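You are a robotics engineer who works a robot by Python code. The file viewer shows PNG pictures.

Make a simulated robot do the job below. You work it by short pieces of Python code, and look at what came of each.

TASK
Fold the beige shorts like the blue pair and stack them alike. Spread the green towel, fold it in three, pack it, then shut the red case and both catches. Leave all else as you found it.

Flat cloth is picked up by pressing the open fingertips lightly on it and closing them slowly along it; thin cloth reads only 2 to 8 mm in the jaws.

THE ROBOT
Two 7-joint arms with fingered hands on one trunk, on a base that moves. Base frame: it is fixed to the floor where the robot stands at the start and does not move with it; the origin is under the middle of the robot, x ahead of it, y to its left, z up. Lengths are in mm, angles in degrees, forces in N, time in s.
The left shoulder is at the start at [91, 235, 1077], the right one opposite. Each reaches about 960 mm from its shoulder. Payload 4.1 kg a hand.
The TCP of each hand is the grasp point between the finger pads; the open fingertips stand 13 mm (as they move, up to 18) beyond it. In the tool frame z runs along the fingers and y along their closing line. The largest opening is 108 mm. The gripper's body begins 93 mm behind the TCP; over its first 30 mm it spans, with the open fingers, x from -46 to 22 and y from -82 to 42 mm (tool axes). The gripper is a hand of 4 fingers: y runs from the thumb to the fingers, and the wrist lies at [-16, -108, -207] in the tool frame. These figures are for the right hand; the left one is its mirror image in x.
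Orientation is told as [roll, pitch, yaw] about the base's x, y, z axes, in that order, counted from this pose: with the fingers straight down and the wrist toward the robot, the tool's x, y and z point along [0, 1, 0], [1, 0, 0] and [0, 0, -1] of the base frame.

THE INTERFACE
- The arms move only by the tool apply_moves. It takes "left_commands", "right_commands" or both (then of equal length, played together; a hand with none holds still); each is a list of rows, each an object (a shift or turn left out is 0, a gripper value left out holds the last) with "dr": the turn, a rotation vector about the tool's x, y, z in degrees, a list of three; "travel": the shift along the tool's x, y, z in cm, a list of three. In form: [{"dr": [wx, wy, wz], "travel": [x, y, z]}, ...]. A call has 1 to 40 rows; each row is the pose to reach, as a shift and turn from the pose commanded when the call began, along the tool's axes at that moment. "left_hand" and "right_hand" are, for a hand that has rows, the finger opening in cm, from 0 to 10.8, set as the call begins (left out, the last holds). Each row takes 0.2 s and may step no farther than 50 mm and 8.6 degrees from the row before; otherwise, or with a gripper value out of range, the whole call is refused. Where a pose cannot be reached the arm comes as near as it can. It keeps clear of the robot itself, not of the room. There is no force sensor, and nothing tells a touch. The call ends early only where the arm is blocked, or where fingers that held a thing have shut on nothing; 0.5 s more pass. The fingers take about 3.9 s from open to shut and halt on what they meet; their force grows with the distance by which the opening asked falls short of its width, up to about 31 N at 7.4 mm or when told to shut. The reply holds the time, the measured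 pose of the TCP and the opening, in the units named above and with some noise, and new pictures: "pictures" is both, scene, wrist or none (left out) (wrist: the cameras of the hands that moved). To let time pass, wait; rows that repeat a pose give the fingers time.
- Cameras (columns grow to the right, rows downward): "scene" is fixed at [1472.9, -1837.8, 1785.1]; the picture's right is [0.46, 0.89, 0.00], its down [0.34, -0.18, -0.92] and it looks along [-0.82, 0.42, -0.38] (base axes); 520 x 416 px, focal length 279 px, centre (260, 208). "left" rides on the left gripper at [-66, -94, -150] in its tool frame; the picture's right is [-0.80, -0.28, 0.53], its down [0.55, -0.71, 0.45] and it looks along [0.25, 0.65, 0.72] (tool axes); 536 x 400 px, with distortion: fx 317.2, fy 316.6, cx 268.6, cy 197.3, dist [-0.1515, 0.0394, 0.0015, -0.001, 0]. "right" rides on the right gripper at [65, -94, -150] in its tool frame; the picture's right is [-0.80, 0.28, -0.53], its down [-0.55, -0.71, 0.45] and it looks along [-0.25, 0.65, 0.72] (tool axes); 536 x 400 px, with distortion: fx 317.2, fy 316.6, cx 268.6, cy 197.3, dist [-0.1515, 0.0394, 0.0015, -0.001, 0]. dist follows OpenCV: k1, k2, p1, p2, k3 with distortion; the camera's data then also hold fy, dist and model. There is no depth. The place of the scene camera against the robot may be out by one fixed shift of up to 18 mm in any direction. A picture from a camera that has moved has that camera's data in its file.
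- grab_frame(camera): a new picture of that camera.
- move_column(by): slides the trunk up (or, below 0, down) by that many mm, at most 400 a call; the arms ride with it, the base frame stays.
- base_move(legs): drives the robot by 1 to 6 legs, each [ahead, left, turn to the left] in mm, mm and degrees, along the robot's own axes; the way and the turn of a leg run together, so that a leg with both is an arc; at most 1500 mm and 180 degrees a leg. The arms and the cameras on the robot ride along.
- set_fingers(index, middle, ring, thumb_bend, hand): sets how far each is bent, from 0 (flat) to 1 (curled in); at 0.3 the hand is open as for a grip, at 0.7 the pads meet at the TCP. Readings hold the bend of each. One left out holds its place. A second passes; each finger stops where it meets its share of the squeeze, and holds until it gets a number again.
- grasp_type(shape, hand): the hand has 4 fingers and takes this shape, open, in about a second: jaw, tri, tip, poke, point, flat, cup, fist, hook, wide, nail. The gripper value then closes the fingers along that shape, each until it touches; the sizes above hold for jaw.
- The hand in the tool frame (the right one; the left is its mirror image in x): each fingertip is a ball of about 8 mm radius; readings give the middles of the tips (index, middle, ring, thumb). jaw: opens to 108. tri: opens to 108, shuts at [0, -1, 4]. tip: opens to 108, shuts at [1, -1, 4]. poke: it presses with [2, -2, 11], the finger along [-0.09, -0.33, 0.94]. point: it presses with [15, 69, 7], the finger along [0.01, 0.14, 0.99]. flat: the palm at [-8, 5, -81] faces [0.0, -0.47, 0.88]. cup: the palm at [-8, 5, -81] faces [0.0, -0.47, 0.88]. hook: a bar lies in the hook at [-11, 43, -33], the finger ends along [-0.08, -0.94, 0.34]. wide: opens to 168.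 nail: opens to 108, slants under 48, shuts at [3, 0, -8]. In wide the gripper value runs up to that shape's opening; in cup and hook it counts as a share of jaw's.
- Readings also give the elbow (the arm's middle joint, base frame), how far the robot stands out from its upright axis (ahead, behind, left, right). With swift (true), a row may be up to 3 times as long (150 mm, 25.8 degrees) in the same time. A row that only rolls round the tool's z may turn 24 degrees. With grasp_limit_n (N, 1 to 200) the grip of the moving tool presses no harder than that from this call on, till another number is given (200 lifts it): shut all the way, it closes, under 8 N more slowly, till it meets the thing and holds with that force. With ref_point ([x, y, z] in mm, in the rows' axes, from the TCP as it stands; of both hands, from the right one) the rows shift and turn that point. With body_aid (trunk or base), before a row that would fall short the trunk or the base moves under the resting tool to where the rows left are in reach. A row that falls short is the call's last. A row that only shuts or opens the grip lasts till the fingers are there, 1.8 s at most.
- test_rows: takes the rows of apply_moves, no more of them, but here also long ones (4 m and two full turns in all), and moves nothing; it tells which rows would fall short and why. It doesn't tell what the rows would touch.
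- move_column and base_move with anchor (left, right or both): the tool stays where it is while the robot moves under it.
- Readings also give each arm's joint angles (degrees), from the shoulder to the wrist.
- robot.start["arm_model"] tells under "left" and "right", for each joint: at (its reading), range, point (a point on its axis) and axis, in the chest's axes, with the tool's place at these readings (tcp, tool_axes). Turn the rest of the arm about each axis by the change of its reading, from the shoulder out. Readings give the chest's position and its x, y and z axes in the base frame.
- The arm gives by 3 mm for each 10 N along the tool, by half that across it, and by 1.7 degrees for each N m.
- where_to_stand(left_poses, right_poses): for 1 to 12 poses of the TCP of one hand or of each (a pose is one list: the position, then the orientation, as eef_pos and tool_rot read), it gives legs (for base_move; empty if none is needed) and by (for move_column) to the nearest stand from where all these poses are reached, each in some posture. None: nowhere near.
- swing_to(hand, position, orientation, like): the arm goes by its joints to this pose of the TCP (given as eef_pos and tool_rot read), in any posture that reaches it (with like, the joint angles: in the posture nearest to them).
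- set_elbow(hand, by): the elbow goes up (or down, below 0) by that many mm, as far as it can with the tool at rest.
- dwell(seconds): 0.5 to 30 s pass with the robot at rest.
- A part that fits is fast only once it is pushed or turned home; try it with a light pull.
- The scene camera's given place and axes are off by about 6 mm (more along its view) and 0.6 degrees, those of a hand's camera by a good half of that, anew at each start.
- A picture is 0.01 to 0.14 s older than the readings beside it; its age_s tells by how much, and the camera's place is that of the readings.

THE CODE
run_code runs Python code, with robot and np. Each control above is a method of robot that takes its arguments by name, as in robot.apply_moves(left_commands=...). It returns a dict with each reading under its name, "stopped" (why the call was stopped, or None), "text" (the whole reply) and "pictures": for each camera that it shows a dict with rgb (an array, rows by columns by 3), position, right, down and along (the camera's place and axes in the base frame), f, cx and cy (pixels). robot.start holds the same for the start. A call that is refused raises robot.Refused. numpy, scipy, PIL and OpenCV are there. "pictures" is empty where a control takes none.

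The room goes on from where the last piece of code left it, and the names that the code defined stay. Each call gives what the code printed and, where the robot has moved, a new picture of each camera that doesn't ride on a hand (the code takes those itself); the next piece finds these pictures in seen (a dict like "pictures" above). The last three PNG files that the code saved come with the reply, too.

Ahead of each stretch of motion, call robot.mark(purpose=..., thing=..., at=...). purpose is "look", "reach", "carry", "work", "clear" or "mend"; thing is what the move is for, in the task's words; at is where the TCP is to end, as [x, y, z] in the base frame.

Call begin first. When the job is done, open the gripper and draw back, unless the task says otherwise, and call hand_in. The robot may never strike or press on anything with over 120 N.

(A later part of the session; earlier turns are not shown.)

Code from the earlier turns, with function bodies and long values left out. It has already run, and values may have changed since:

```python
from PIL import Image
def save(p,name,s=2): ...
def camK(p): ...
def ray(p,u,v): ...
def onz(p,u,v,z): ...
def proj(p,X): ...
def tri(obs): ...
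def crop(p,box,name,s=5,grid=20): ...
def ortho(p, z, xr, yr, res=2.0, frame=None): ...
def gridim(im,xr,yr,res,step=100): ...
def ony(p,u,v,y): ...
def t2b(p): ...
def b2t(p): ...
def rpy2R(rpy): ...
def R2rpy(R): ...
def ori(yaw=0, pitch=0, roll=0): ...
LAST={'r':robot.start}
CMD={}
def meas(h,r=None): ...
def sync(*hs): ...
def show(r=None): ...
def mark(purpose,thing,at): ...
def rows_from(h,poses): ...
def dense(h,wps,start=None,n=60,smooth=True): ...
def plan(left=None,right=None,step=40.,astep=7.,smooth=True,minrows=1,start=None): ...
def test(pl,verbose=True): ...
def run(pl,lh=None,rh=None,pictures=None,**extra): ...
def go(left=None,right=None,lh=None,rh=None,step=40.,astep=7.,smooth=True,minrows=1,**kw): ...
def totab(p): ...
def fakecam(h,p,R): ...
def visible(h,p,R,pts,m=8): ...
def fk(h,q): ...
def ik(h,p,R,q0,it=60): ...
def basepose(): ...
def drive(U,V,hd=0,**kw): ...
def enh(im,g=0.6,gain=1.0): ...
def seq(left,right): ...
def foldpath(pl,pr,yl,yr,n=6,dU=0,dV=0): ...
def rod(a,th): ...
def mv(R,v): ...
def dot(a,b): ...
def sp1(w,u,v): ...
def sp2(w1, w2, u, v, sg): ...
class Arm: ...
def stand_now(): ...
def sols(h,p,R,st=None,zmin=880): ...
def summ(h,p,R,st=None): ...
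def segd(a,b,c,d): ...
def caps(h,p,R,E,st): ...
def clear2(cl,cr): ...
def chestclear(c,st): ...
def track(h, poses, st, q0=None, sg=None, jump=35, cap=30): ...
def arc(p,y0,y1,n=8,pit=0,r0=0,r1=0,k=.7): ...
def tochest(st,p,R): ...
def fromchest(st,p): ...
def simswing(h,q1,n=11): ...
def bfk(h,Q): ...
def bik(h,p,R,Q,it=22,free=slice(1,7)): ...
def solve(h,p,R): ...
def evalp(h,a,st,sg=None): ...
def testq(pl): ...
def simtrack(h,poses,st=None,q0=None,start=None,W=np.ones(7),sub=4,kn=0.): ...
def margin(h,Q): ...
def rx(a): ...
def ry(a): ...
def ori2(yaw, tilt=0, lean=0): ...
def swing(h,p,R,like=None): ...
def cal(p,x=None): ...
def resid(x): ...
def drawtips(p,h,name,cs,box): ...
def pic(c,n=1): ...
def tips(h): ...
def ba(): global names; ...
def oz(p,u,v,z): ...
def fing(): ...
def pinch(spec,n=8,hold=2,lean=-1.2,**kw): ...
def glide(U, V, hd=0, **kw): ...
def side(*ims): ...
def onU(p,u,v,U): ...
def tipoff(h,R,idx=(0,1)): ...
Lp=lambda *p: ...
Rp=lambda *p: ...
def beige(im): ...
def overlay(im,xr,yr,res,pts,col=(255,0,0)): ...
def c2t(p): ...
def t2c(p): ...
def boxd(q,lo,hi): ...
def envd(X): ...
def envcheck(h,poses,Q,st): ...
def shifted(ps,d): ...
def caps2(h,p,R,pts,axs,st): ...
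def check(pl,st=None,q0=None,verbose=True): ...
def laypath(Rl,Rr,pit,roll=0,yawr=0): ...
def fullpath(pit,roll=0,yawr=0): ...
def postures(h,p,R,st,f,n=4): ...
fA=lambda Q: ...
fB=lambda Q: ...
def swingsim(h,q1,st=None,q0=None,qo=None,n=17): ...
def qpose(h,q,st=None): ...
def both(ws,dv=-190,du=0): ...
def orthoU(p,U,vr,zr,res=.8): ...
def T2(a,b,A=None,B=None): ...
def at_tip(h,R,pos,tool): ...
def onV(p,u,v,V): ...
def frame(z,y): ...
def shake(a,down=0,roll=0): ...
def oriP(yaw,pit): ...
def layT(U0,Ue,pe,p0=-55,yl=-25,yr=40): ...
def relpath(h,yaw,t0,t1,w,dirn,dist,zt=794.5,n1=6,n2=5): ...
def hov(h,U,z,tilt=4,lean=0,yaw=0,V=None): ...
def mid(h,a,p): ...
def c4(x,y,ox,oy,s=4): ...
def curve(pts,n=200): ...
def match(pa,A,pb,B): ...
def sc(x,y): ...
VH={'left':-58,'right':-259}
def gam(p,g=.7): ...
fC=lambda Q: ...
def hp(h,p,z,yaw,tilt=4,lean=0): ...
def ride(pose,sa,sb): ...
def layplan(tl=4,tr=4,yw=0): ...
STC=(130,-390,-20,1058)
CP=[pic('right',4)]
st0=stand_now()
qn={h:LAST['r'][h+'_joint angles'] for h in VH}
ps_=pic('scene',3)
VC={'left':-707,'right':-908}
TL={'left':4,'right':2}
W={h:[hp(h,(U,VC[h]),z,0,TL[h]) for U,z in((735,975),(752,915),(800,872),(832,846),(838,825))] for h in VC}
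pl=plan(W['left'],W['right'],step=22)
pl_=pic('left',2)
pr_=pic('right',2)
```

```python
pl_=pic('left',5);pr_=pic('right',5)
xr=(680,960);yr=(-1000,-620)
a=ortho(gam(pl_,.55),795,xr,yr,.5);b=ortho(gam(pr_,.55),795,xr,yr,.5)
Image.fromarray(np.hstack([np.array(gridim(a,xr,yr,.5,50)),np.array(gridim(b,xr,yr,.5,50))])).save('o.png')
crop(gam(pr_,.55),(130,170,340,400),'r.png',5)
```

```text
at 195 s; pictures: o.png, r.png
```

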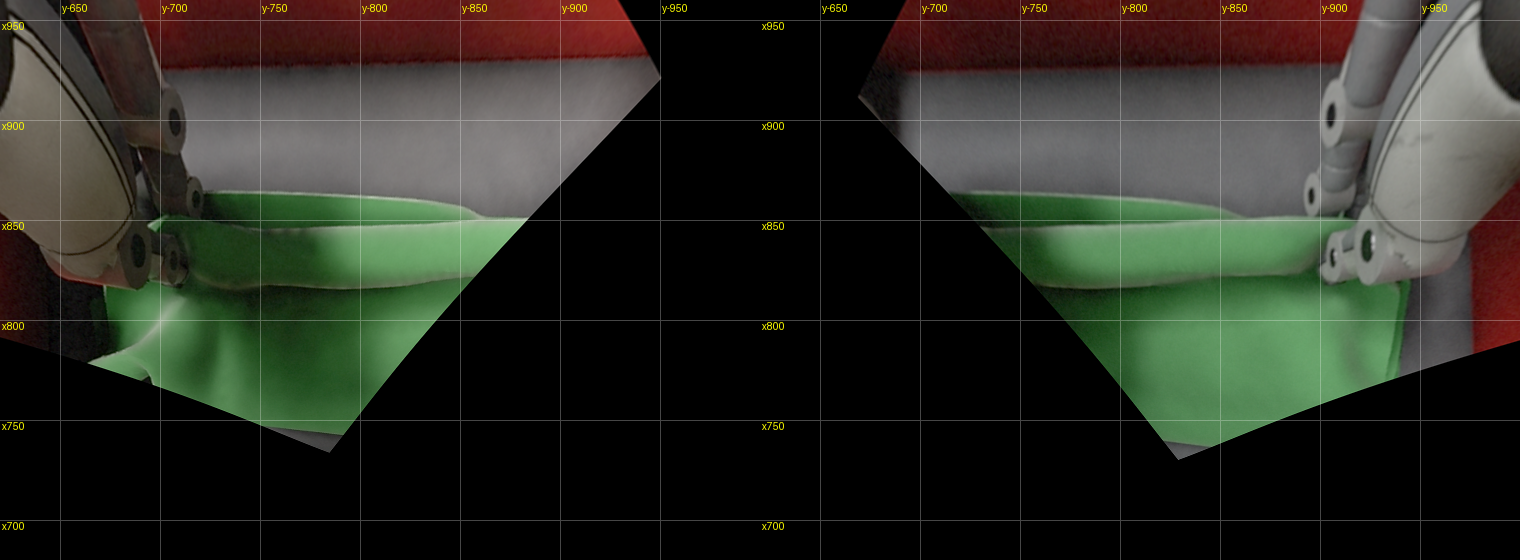

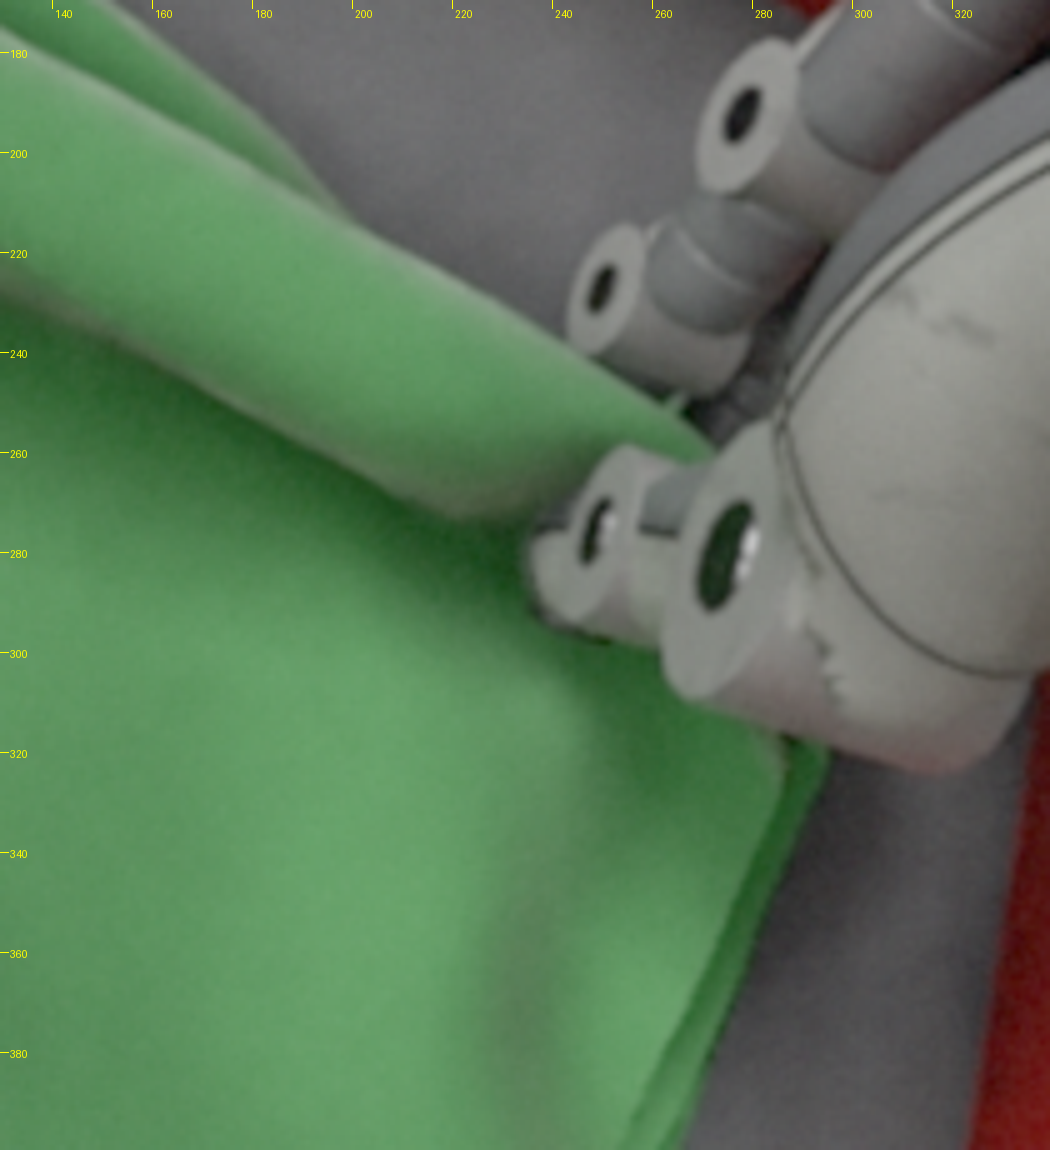

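```python
pl={h:[hp(h,(U,VC[h]),z,0,TL[h]) for U,z in((843,820),(850,832),(856,840))] for h in VC}
mark('mend','green towel',pl['right'][-1][0])
r=run(pl);show();fing()
pl_=pic('left',4);pr_=pic('right',4)
xr=(680,960);yr=(-1000,-620)
a=ortho(gam(pl_,.55),800,xr,yr,.5);b=ortho(gam(pr_,.55),800,xr,yr,.5)
Image.fromarray(np.hstack([np.array(gridim(a,xr,yr,.5,50)),np.array(gridim(b,xr,yr,.5,50))])).save('o.png')
save(gam(pl_),'l.png');save(gam(pr_),'r.png')
```

```text
left [ 856.7 -707.8  839.4] [-4.  0. -0.] open 0.0 cmd [ 856. -707.  840.] q [102, 20, -106, 72, 71, -63, 106] elb [ 636. -362. 1145.]
right [ 856.3 -907.9  839.2] [1.9 0.1 0.1] open 0.0 cmd [ 856. -908.  840.] q [95, 46, -107, 64, 107, -33, 16] elb [ 415. -891. 1146.]
base [ 130. -388.] -19.9 chest z 1058.7 t 195.8 stopped None
left [0.7, 0.7, 0.71, 0.67] [[-10.1, 2.0, 3.9], [13.3, 3.8, 5.4], [27.4, 0.9, 1.1], [-0.1, -13.7, 3.0]] z [836.2 833.1 836.4 836.4]
right [0.71, 0.71, 0.71, 0.65] [[8.9, 0.5, 3.9], [-9.5, 1.7, 4.7], [-28.5, 1.4, 0.6], [-0.5, -15.0, 2.7]] z [835.6 834.2 837.7 836.5]
at 196 s; pictures: scene, o.png, l.png, r.png
```

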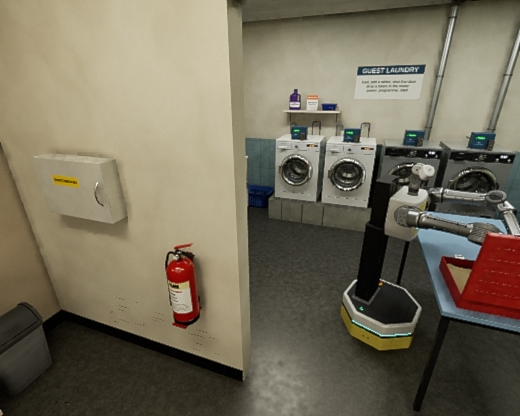

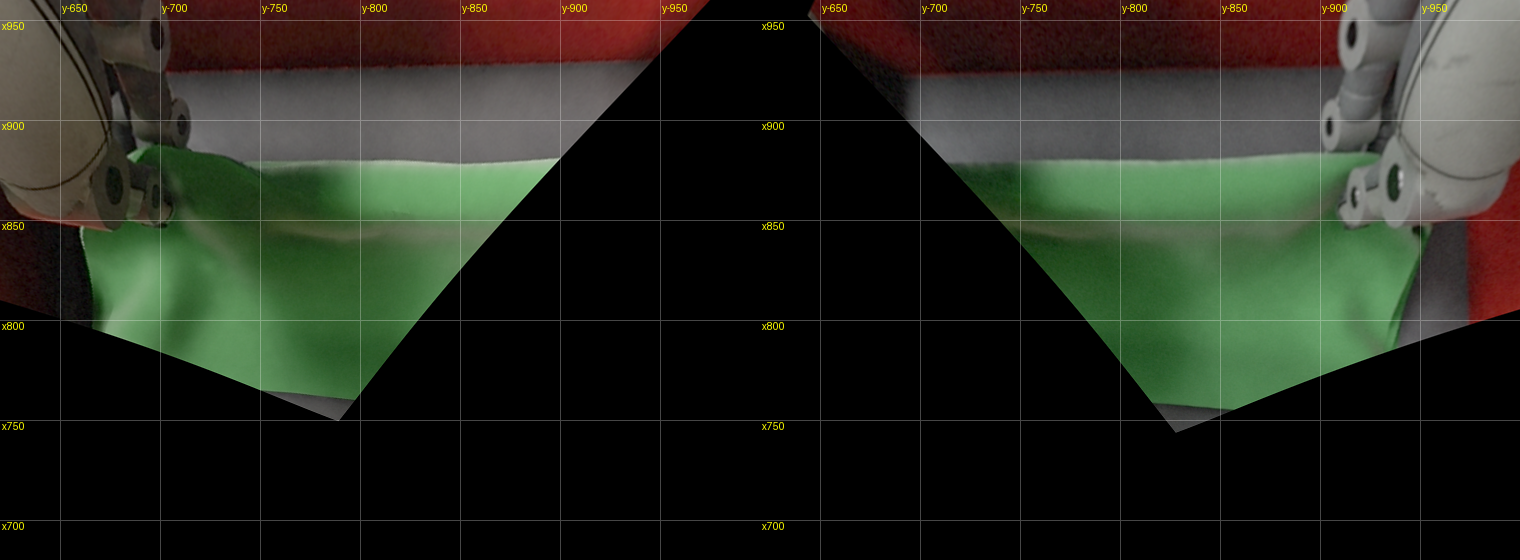

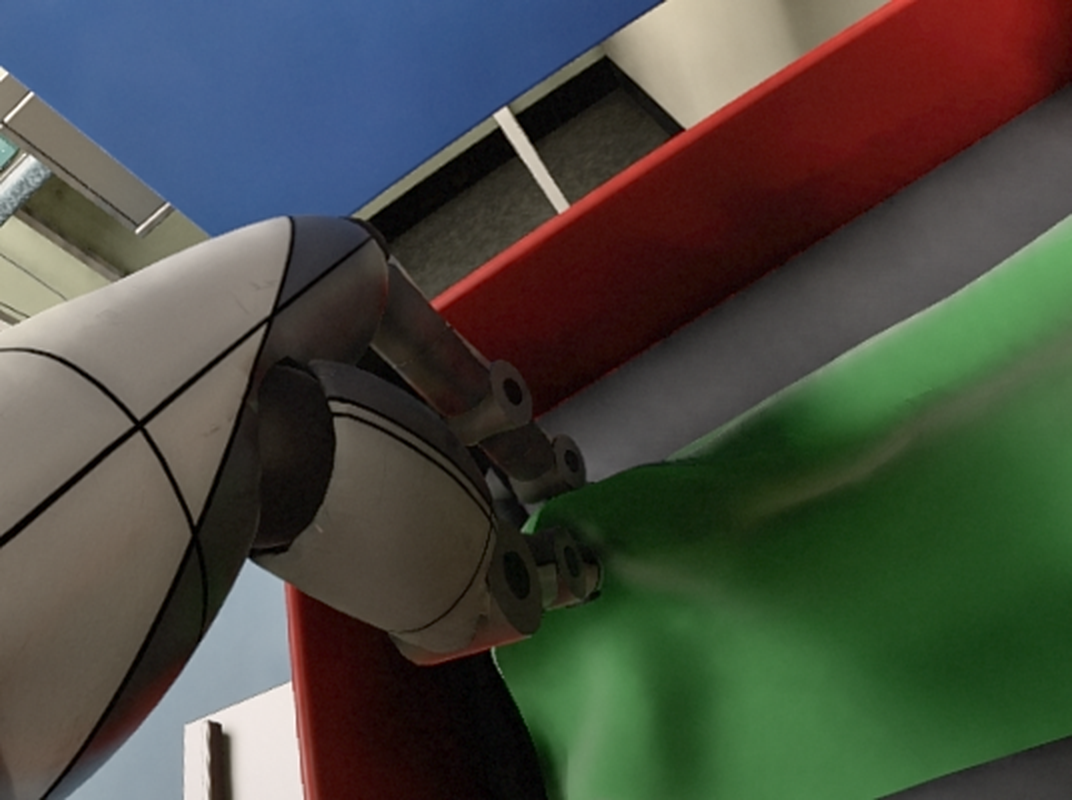

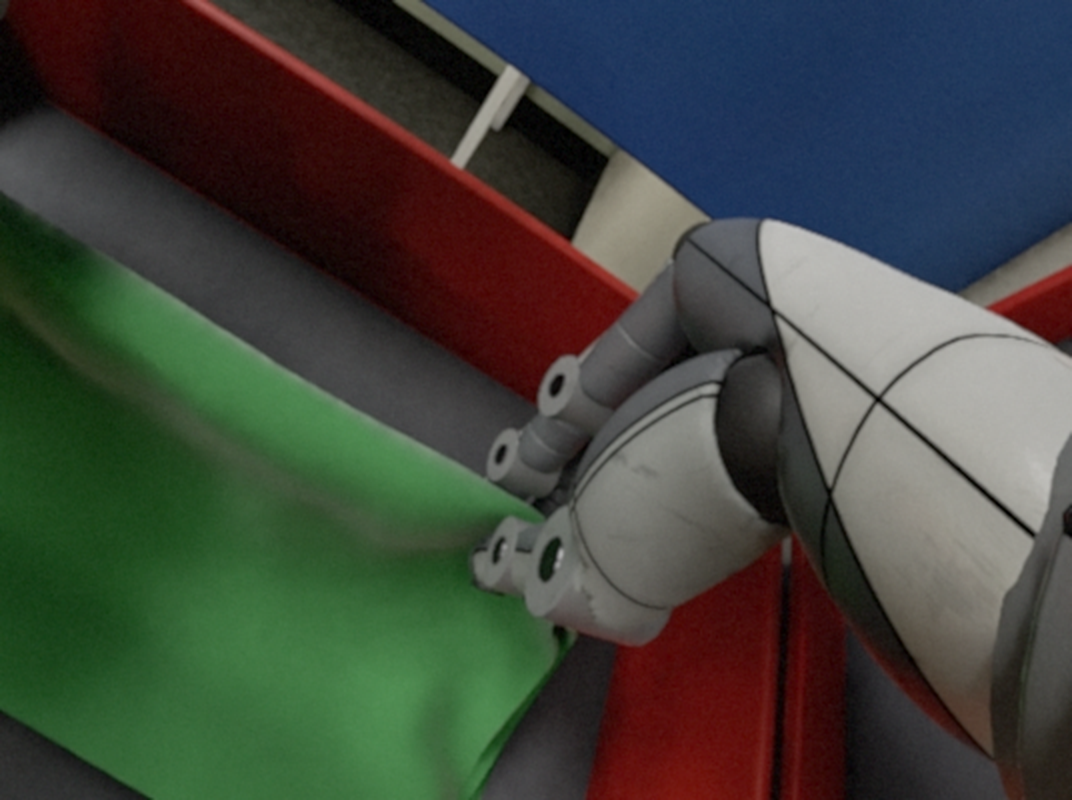

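```python
pl={h:[hp(h,(U,VC[h]),z,0,TL[h]) for U,z in((853,829),(843,821),(831,815),(820,810),(816,807))] for h in VC}
mark('carry','green towel',pl['right'][-1][0])
r=run(pl);show();fing()
pl_=pic('left',4);pr_=pic('right',4)
xr=(680,960);yr=(-1000,-620)
a=ortho(gam(pl_,.55),795,xr,yr,.5);b=ortho(gam(pr_,.55),795,xr,yr,.5)
Image.fromarray(np.hstack([np.array(gridim(a,xr,yr,.5,50)),np.array(gridim(b,xr,yr,.5,50))])).save('o.png')
save(gam(pl_),'l.png');save(gam(pr_),'r.png')
```

```text
left [ 816.2 -707.4  807.9] [-4.1 -0.1 -0.1] open 0.0 cmd [ 816. -707.  807.] q [101, 20, -108, 80, 67, -64, 115] elb [ 637. -361. 1140.]
right [ 817.9 -907.2  810.1] [ 1.8 -0.2  0.2] open 0.0 cmd [ 816. -908.  807.] q [97, 50, -117, 77, 99, -23, 28] elb [ 393. -910. 1162.]
base [ 130. -388.] -19.8 chest z 1057.9 t 197.3 stopped None
left [0.7, 0.7, 0.71, 0.67] [[-10.1, 2.0, 3.9], [13.3, 3.8, 5.4], [27.4, 0.9, 1.1], [-0.1, -13.7, 3.0]] z [804.7 801.6 804.8 804.9]
right [0.71, 0.71, 0.71, 0.65] [[8.9, 0.5, 3.9], [-9.5, 1.7, 4.7], [-28.5, 1.4, 0.6], [-0.5, -15.0, 2.7]] z [806.5 805.1 808.6 807.3]
at 197 s; pictures: scene, o.png, l.png, r.png
```

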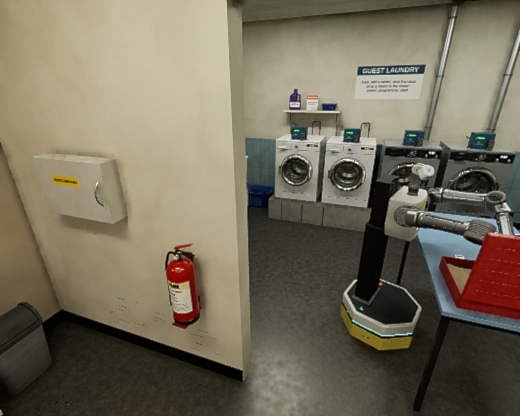

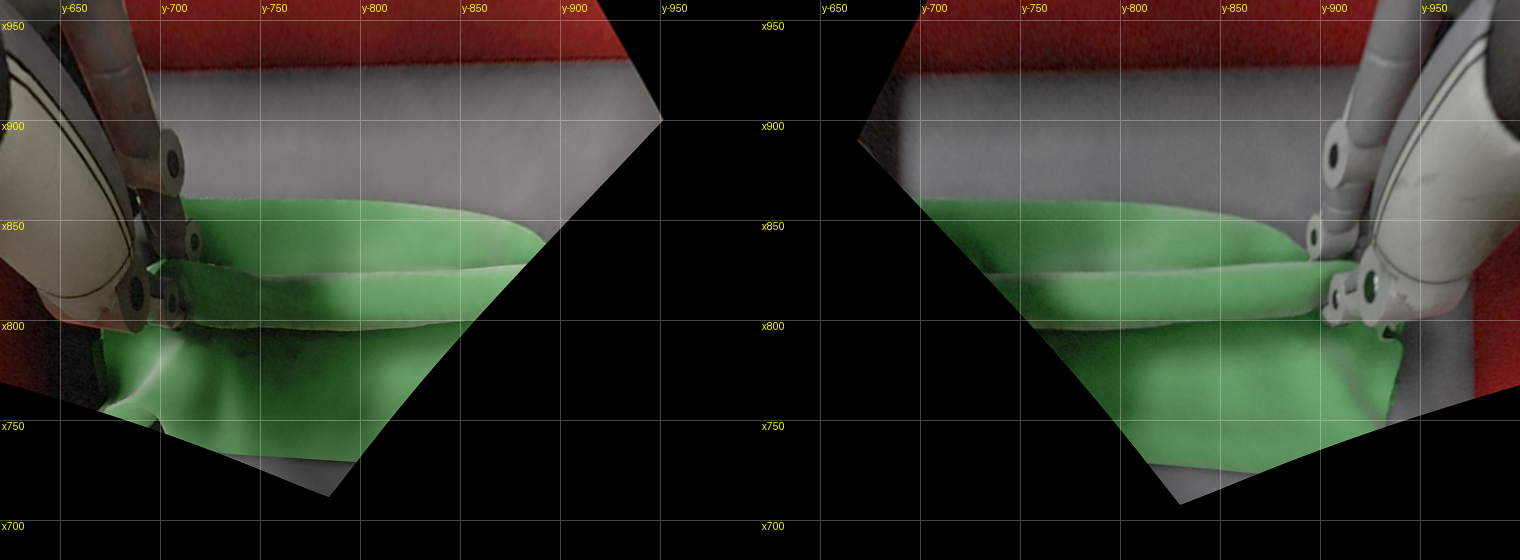

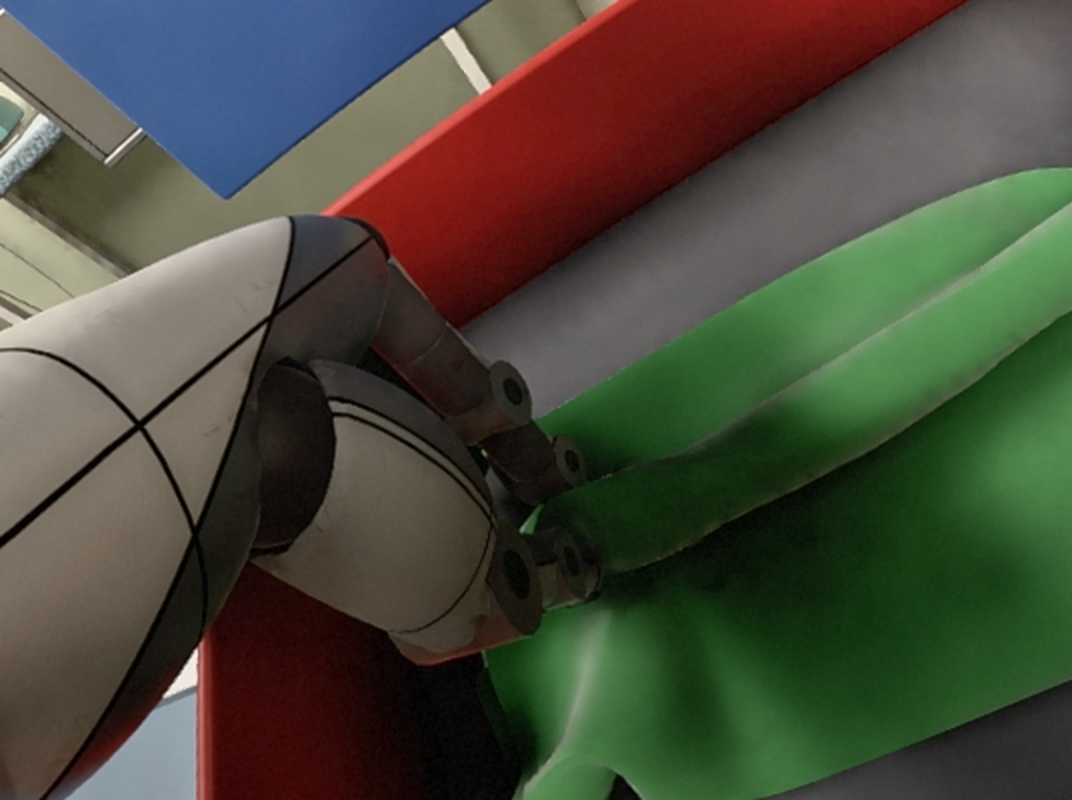

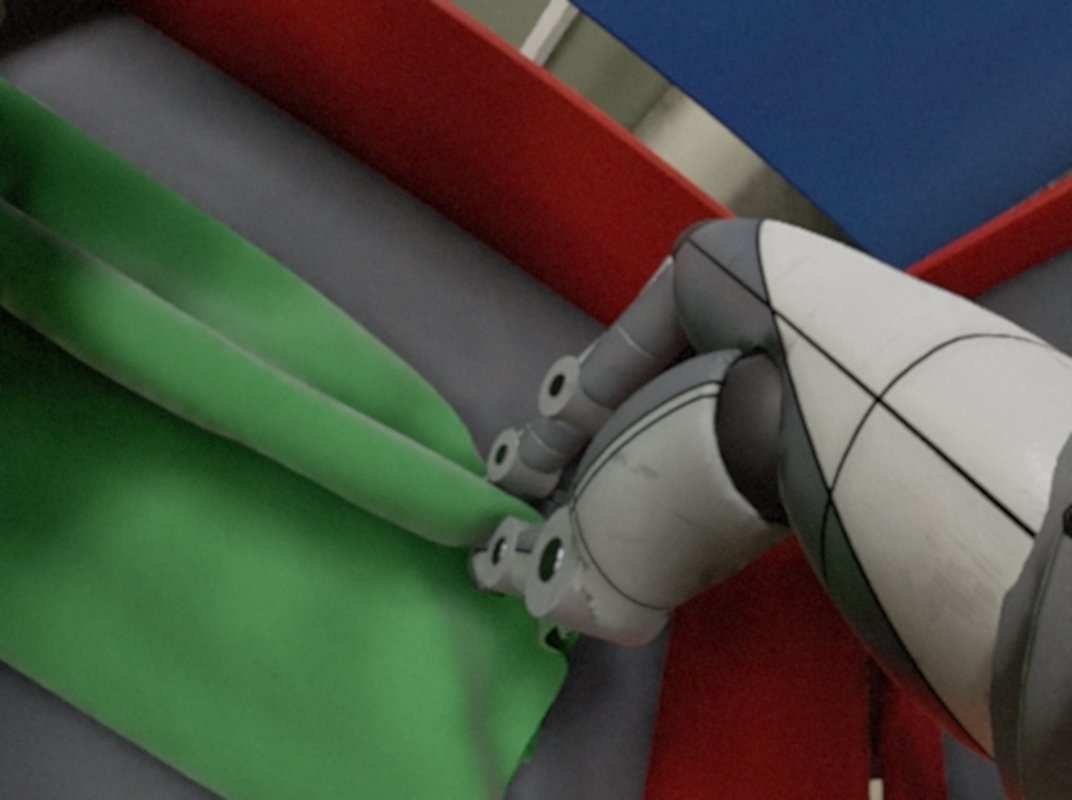

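```python
ZO={'left':[805,804.5,804,804,804,804,804,804,804,804,804,804],'right':[807,806.5,806,805.5,805,804.5,804,804,804,804,804,804]}
pl={h:[hp(h,(816+i*1.1,VC[h]),z,0,TL[h]) for i,z in enumerate(ZO[h])]+[hp(h,(828,VC[h]),z,0,TL[h]) for z in (815,838)]+[hp(h,(822,VC[h]),868,0,TL[h])] for h in VC}
check(pl)
mark('clear','green towel',pl['right'][-1][0])
r=run(pl,lh=6.4,rh=6.4);show();fing()
pl_=pic('left',4);pr_=pic('right',4)
xr=(650,960);yr=(-1000,-620)
a=ortho(gam(pl_,.55),795,xr,yr,.5);b=ortho(gam(pr_,.55),795,xr,yr,.5)
Image.fromarray(np.hstack([np.array(gridim(a,xr,yr,.5,50)),np.array(gridim(b,xr,yr,.5,50))])).save('o.png')
save(gam(pl_),'l.png');save(gam(pr_),'r.png')
```

```text
left n15 err 0 margin 39(j3 r11) qend [105, 21, -105, 79, 73, -66, 109] elb [633, -356, 1170] chest 279 lid 215(r11 cam) wall 21(r2 palm) table 85(r2 palm)
right n15 err 0 margin 31(j3 r0) qend [99, 52, -112, 75, 105, -31, 21] elb [387, -910, 1180] chest 330 lid 28(r11 palm) wall 32(r11 palm) table 86(r6 palm)
arms 27 cam-cam r0
left [ 821.5 -707.1  868.7] [-4.   0.  -0.1] open 62.9 cmd [ 822. -707.  868.] q [106, 22, -105, 81, 72, -66, 110] elb [ 632. -353. 1177.]
right [ 821.7 -907.9  869.6] [1.8 0.  0.1] open 64.3 cmd [ 822. -908.  868.] q [101, 52, -113, 76, 104, -30, 23] elb [ 382. -910. 1188.]
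base [ 130. -388.] -19.8 chest z 1057.2 t 201.4 stopped None
left [0.46, 0.46, 0.46, 0.48] [[-8.7, 39.7, 4.2], [9.9, 39.9, 3.7], [28.6, 39.6, 1.6], [3.5, -40.3, 2.6]] z [865.1 864.3 865.1 865.9]
right [0.46, 0.46, 0.47, 0.46] [[8.9, 39.8, 3.9], [-9.7, 40.0, 4.5], [-28.6, 39.8, 0.1], [-3.4, -39.3, 2.9]] z [866.  864.8 868.6 866.6]
at 201 s; pictures: scene, o.png, l.png, r.png
```

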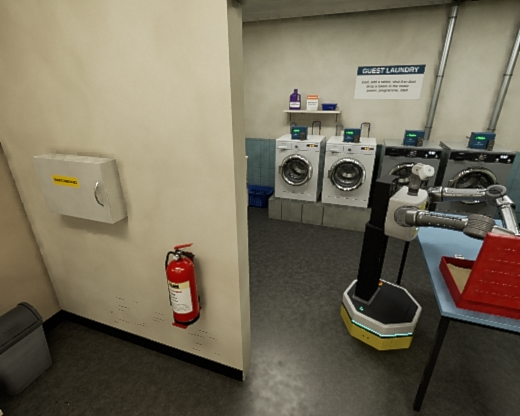

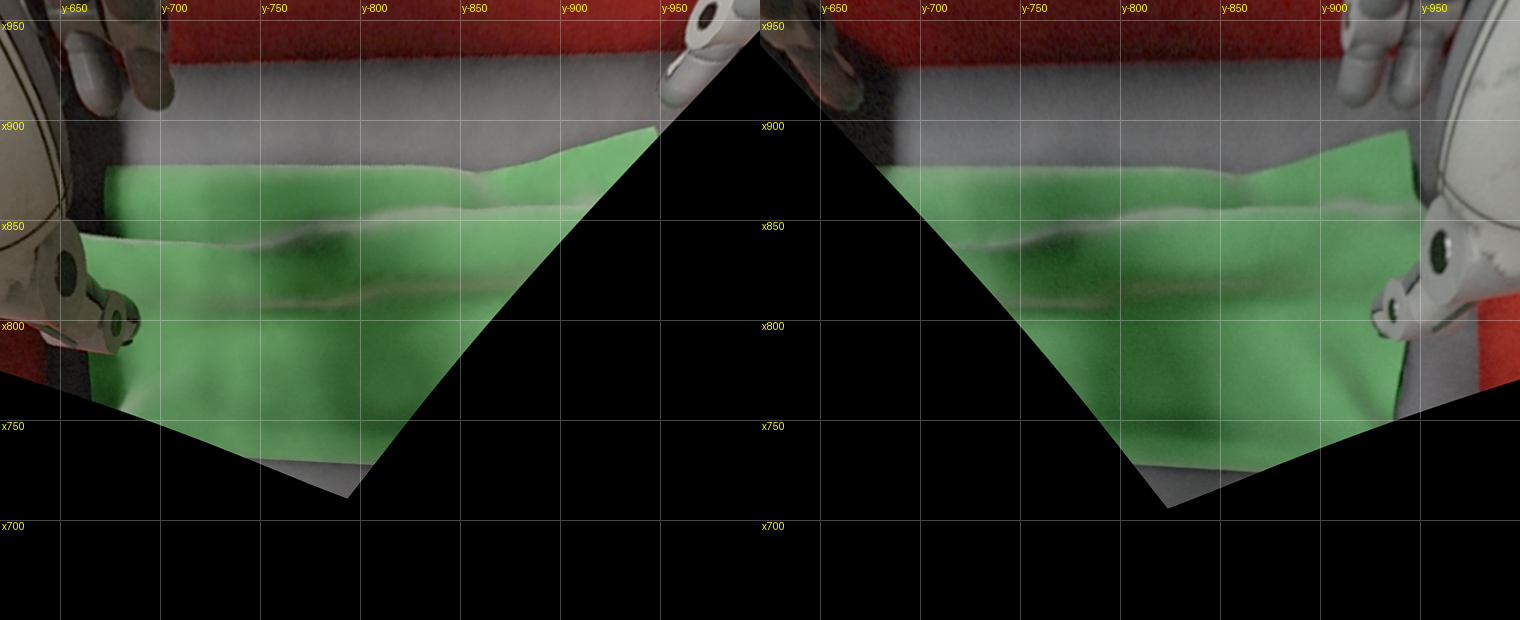

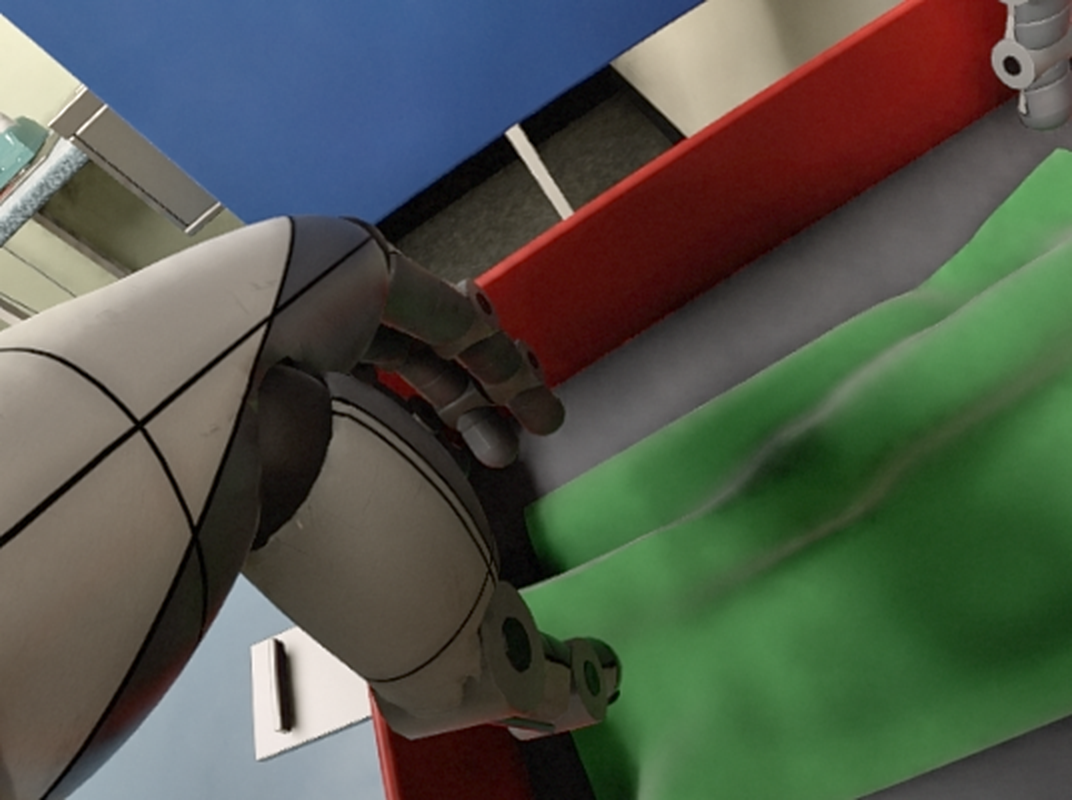

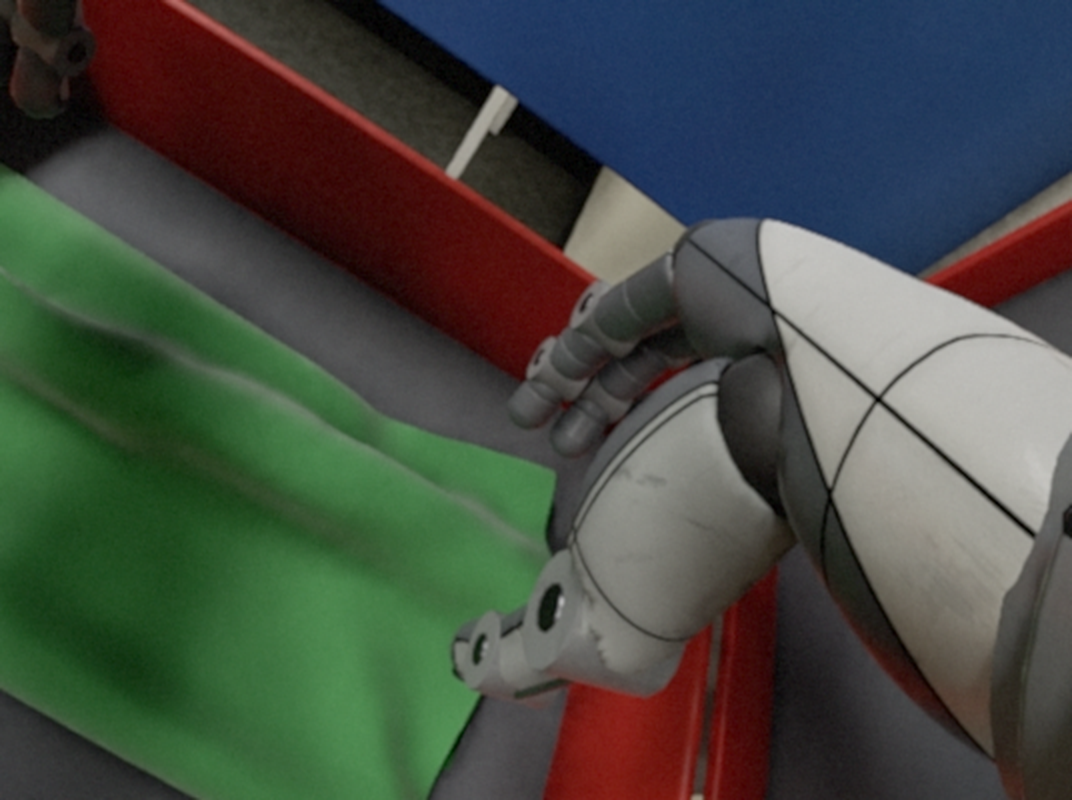

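```python
CP.append(pl_);CP.append(pr_)
US={'left':821,'right':829}
pl={h:[hp(h,(US[h],VC[h]),z,0,TL[h]) for z in (835,812,804,801.5)] for h in VC}
mark('work','green towel',pl['right'][-1][0])
r=run(pl);fing()
pl={h:[hp(h,(US[h]+i*.6,VC[h]),801.5,0,TL[h]) for i in range(8)]+[hp(h,(US[h]+4,VC[h]),z,0,TL[h]) for z in (812,838)]+[hp(h,(US[h]-10,VC[h]),875,0,TL[h])] for h in VC}
r=run(pl,lh=10.4,rh=9.8);show();fing()
pl_=pic('left',4);pr_=pic('right',4)
xr=(650,960);yr=(-1000,-620)
a=ortho(gam(pl_,.55),795,xr,yr,.5);b=ortho(gam(pr_,.55),795,xr,yr,.5)
Image.fromarray(np.hstack([np.array(gridim(a,xr,yr,.5,50)),np.array(gridim(b,xr,yr,.5,50))])).save('o.png')
save(gam(pl_),'l.png');save(gam(pr_),'r.png')
```

```text
left [0.46, 0.46, 0.46, 0.48] [[-8.7, 39.7, 4.2], [9.9, 39.9, 3.7], [28.6, 39.6, 1.6], [3.5, -40.3, 2.6]] z [798.9 798.1 798.9 799.7]
right [0.46, 0.46, 0.47, 0.46] [[8.9, 39.8, 3.9], [-9.7, 40.0, 4.5], [-28.6, 39.8, 0.1], [-3.4, -39.3, 2.9]] z [799.  797.8 801.6 799.8]
left [ 811.2 -706.7  874.9] [-4.   0.  -0.1] open 103.0 cmd [ 811. -707.  875.] q [107, 23, -105, 83, 72, -67, 112] elb [ 631. -351. 1185.]
right [ 819.5 -907.2  875.6] [1.8 0.1 0.1] open 95.4 cmd [ 819. -908.  875.] q [101, 53, -113, 77, 104, -30, 24] elb [ 379. -912. 1192.]
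base [ 130. -388.] -19.8 chest z 1058.0 t 206.4 stopped None
left [0.32, 0.32, 0.31, 0.31] [[-8.8, 59.1, 3.4], [10.2, 60.1, 4.2], [27.9, 59.4, 0.9], [7.1, -59.4, 3.6]] z [872.1 870.  872.1 870.8]
right [0.34, 0.34, 0.34, 0.35] [[8.0, 56.7, 4.4], [-10.1, 56.4, 3.7], [-27.4, 56.7, 1.0], [-7.4, -56.8, 2.5]] z [871.4 871.5 873.6 873. ]
at 206 s; pictures: scene, o.png, l.png, r.png
```

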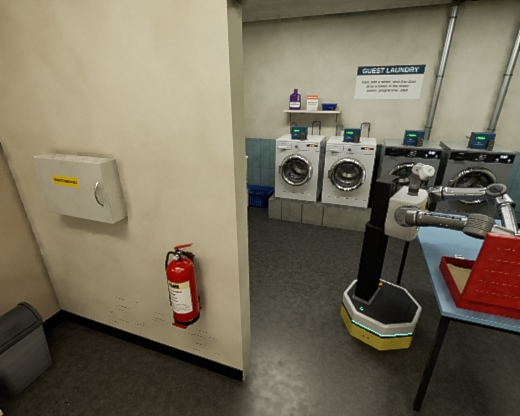

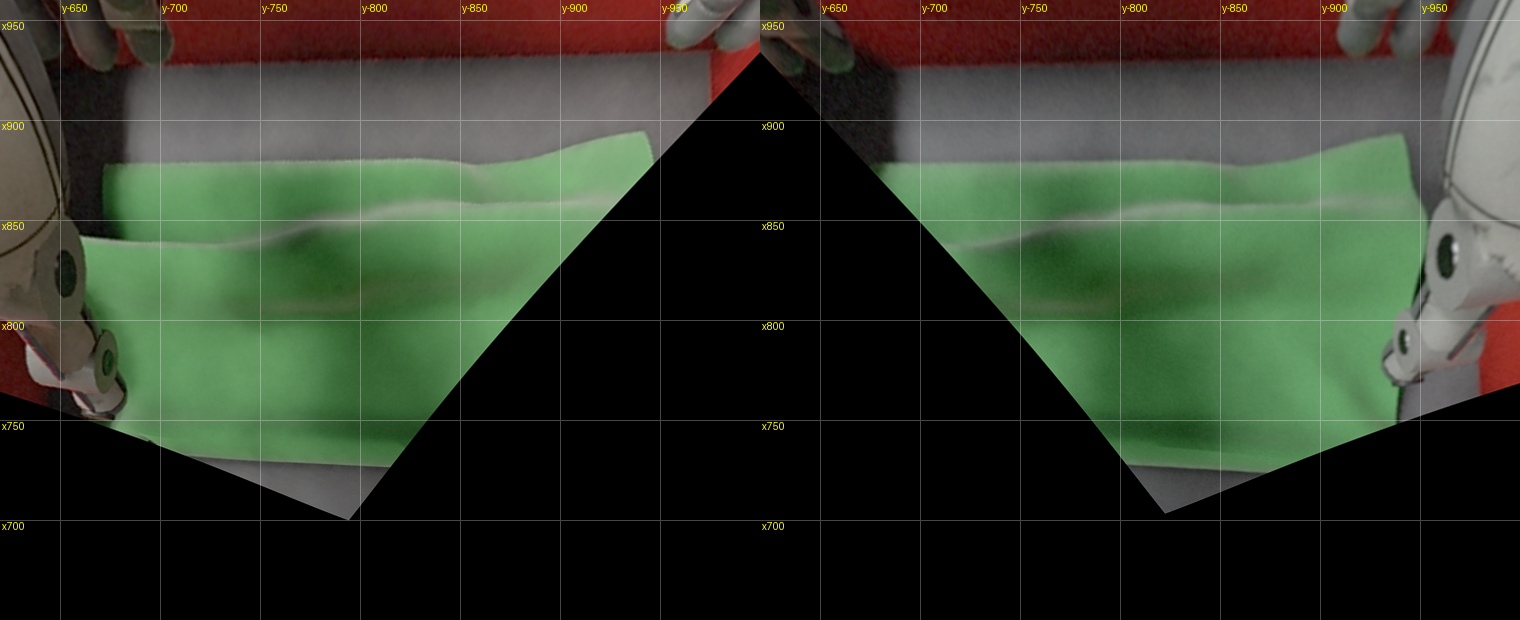

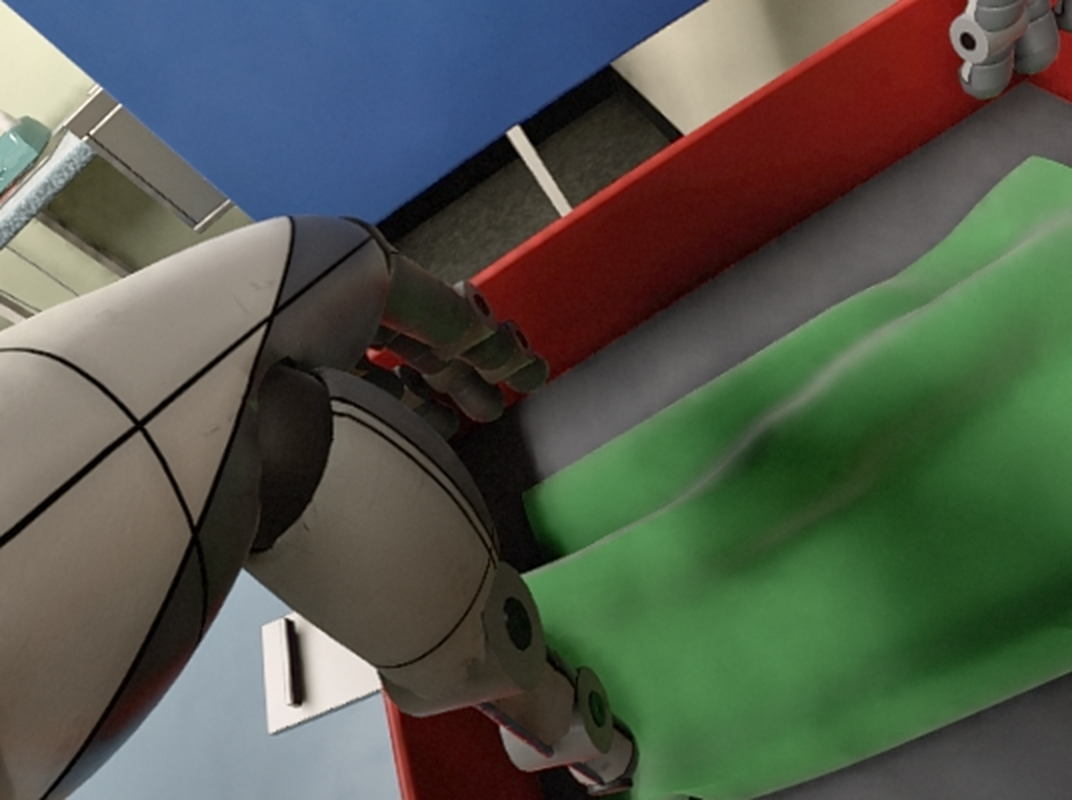

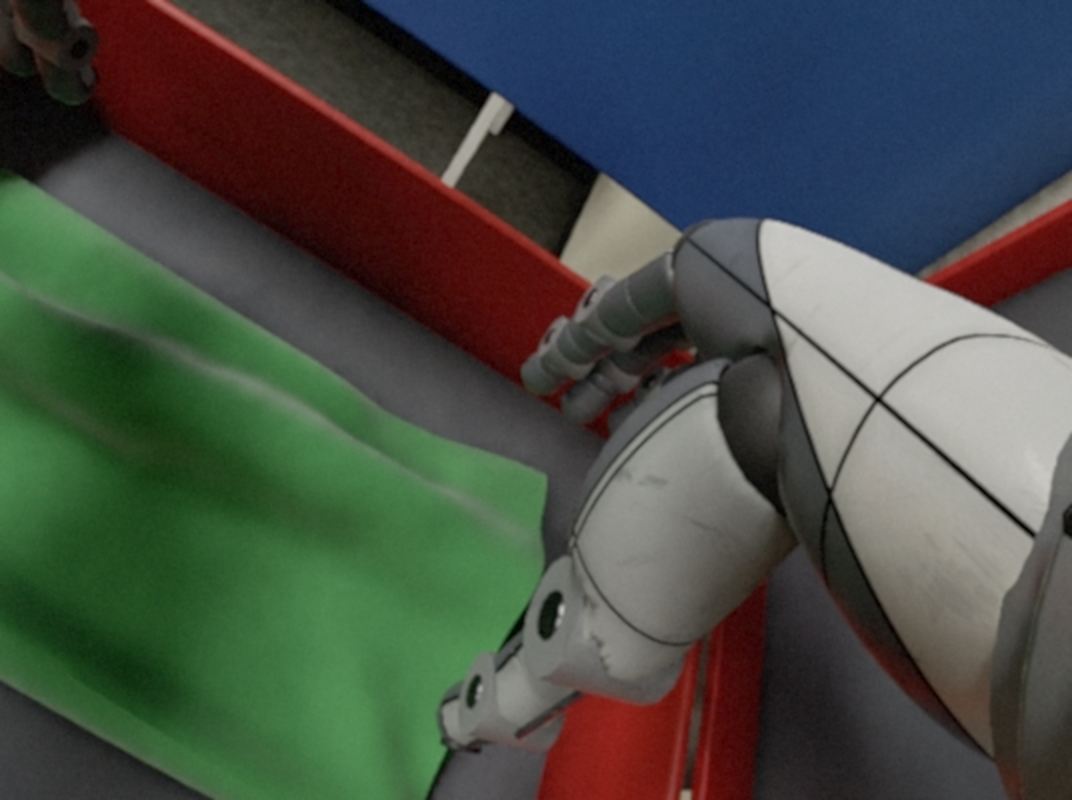

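```python
pl_=pic('left',8);pr_=pic('right',8)
from scipy.ndimage import gaussian_filter as gf
def sweep(pa,pb,xr,yr,zs,res=1.,s1=1.5,s2=12,w=9):
    C=[]
    for z in zs:
        ims=[]
        for p in(pa,pb):
            im=ortho(p,z,xr,yr,res).astype(float);g=np.log(im[...,1]+8);g=gf(g,s1)-gf(g,s2);ims.append(g)
        a,b=ims;C.append(gf(a*b,w)/np.sqrt(gf(a*a,w)*gf(b*b,w)+1e-12))
    return np.array(C)
zs=np.arange(776,845,2.);xr=(720,900);yr=(-900,-720)
C=sweep(pl_,pr_,xr,yr,zs)
Z=zs[C.argmax(0)];M=C.max(0)
for i in range(5,180,10): print(900-i,' '.join('%4d(%2d)'%(Z[i,j],M[i,j]*99) for j in range(20,170,18)))
crop(gam(pl_,.5),(240,220,380,400),'l.png',6);crop(gam(pr_,.5),(190,210,310,400),'r.png',6)
```

```text
895  832(98)  834(98)  834(98)  834(98)  838(98)  836(98)  832(98)  832(98)  832(98)
885  832(97)  834(97)  834(98)  834(98)  844(98)  836(98)  834(98)  836(97)  784(97)
875  794(97)  796(95)  844(96)  844(97)  844(97)  808(97)  844(97)  844(96)  788(96)
865  806(96)  814(94)  806(95)  800(96)  810(97)  810(97)  804(94)  796(93)  794(95)
855  824(90)  828(88)  824(89)  806(94)  810(97)  810(97)  804(94)  796(93)  776(88)
845  840(78)  842(77)  808(85)  808(91)  810(97)  812(97)  806(96)  796(85)  842(56)
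835  844(64)  804(80)  812(91)  814(90)  816(95)  818(96)  812(93)  776(59)  844(49)
825  844(37)  808(64)  816(93)  818(92)  822(94)  824(95)  776(89)  844(45)  840(51)
815  810( 4)  820(23)  822(82)  822(94)  798(95)  794(95)  776(77)  776(56)  844(52)
805  816(20)  776(21)  776(71)  786(90)  798(95)  794(87)  780(61)  776(64)  844(41)
795  824(43)  776(52)  780(74)  784(81)  790(89)  802(59)  796(53)  776(48)  844(23)
785  838(42)  776(45)  780(74)  778(62)  778(72)  832(34)  776(44)  776(14)  844(-18)
775  844(14)  776( 8)  776(65)  784(37)  776(51)  776(21)  776(25)  776(-23)  776(-32)
765  844(-32)  776(-21)  776(34)  812( 1)  776(35)  800(13)  776( 6)  776(-42)  776(-16)
755  776(-15)  776(-9)  794(11)  844(24)  776(37)  818(31)  776(17)  844(-20)  812(-6)
745  776(-2)  792(-8)  828(14)  844(10)  776(55)  816(27)  798(30)  776(-3)  844(-2)
735  826(-2)  844(-5)  842(-1)  776(31)  776(63)  776(11)  820(14)  832(-1)  844(-1)
725  844(-1)  776(-3)  776( 8)  776(49)  776(63)  776(30)  776( 3)  844(-1)  844(-1)
at 206 s; pictures: l.png, r.png
```

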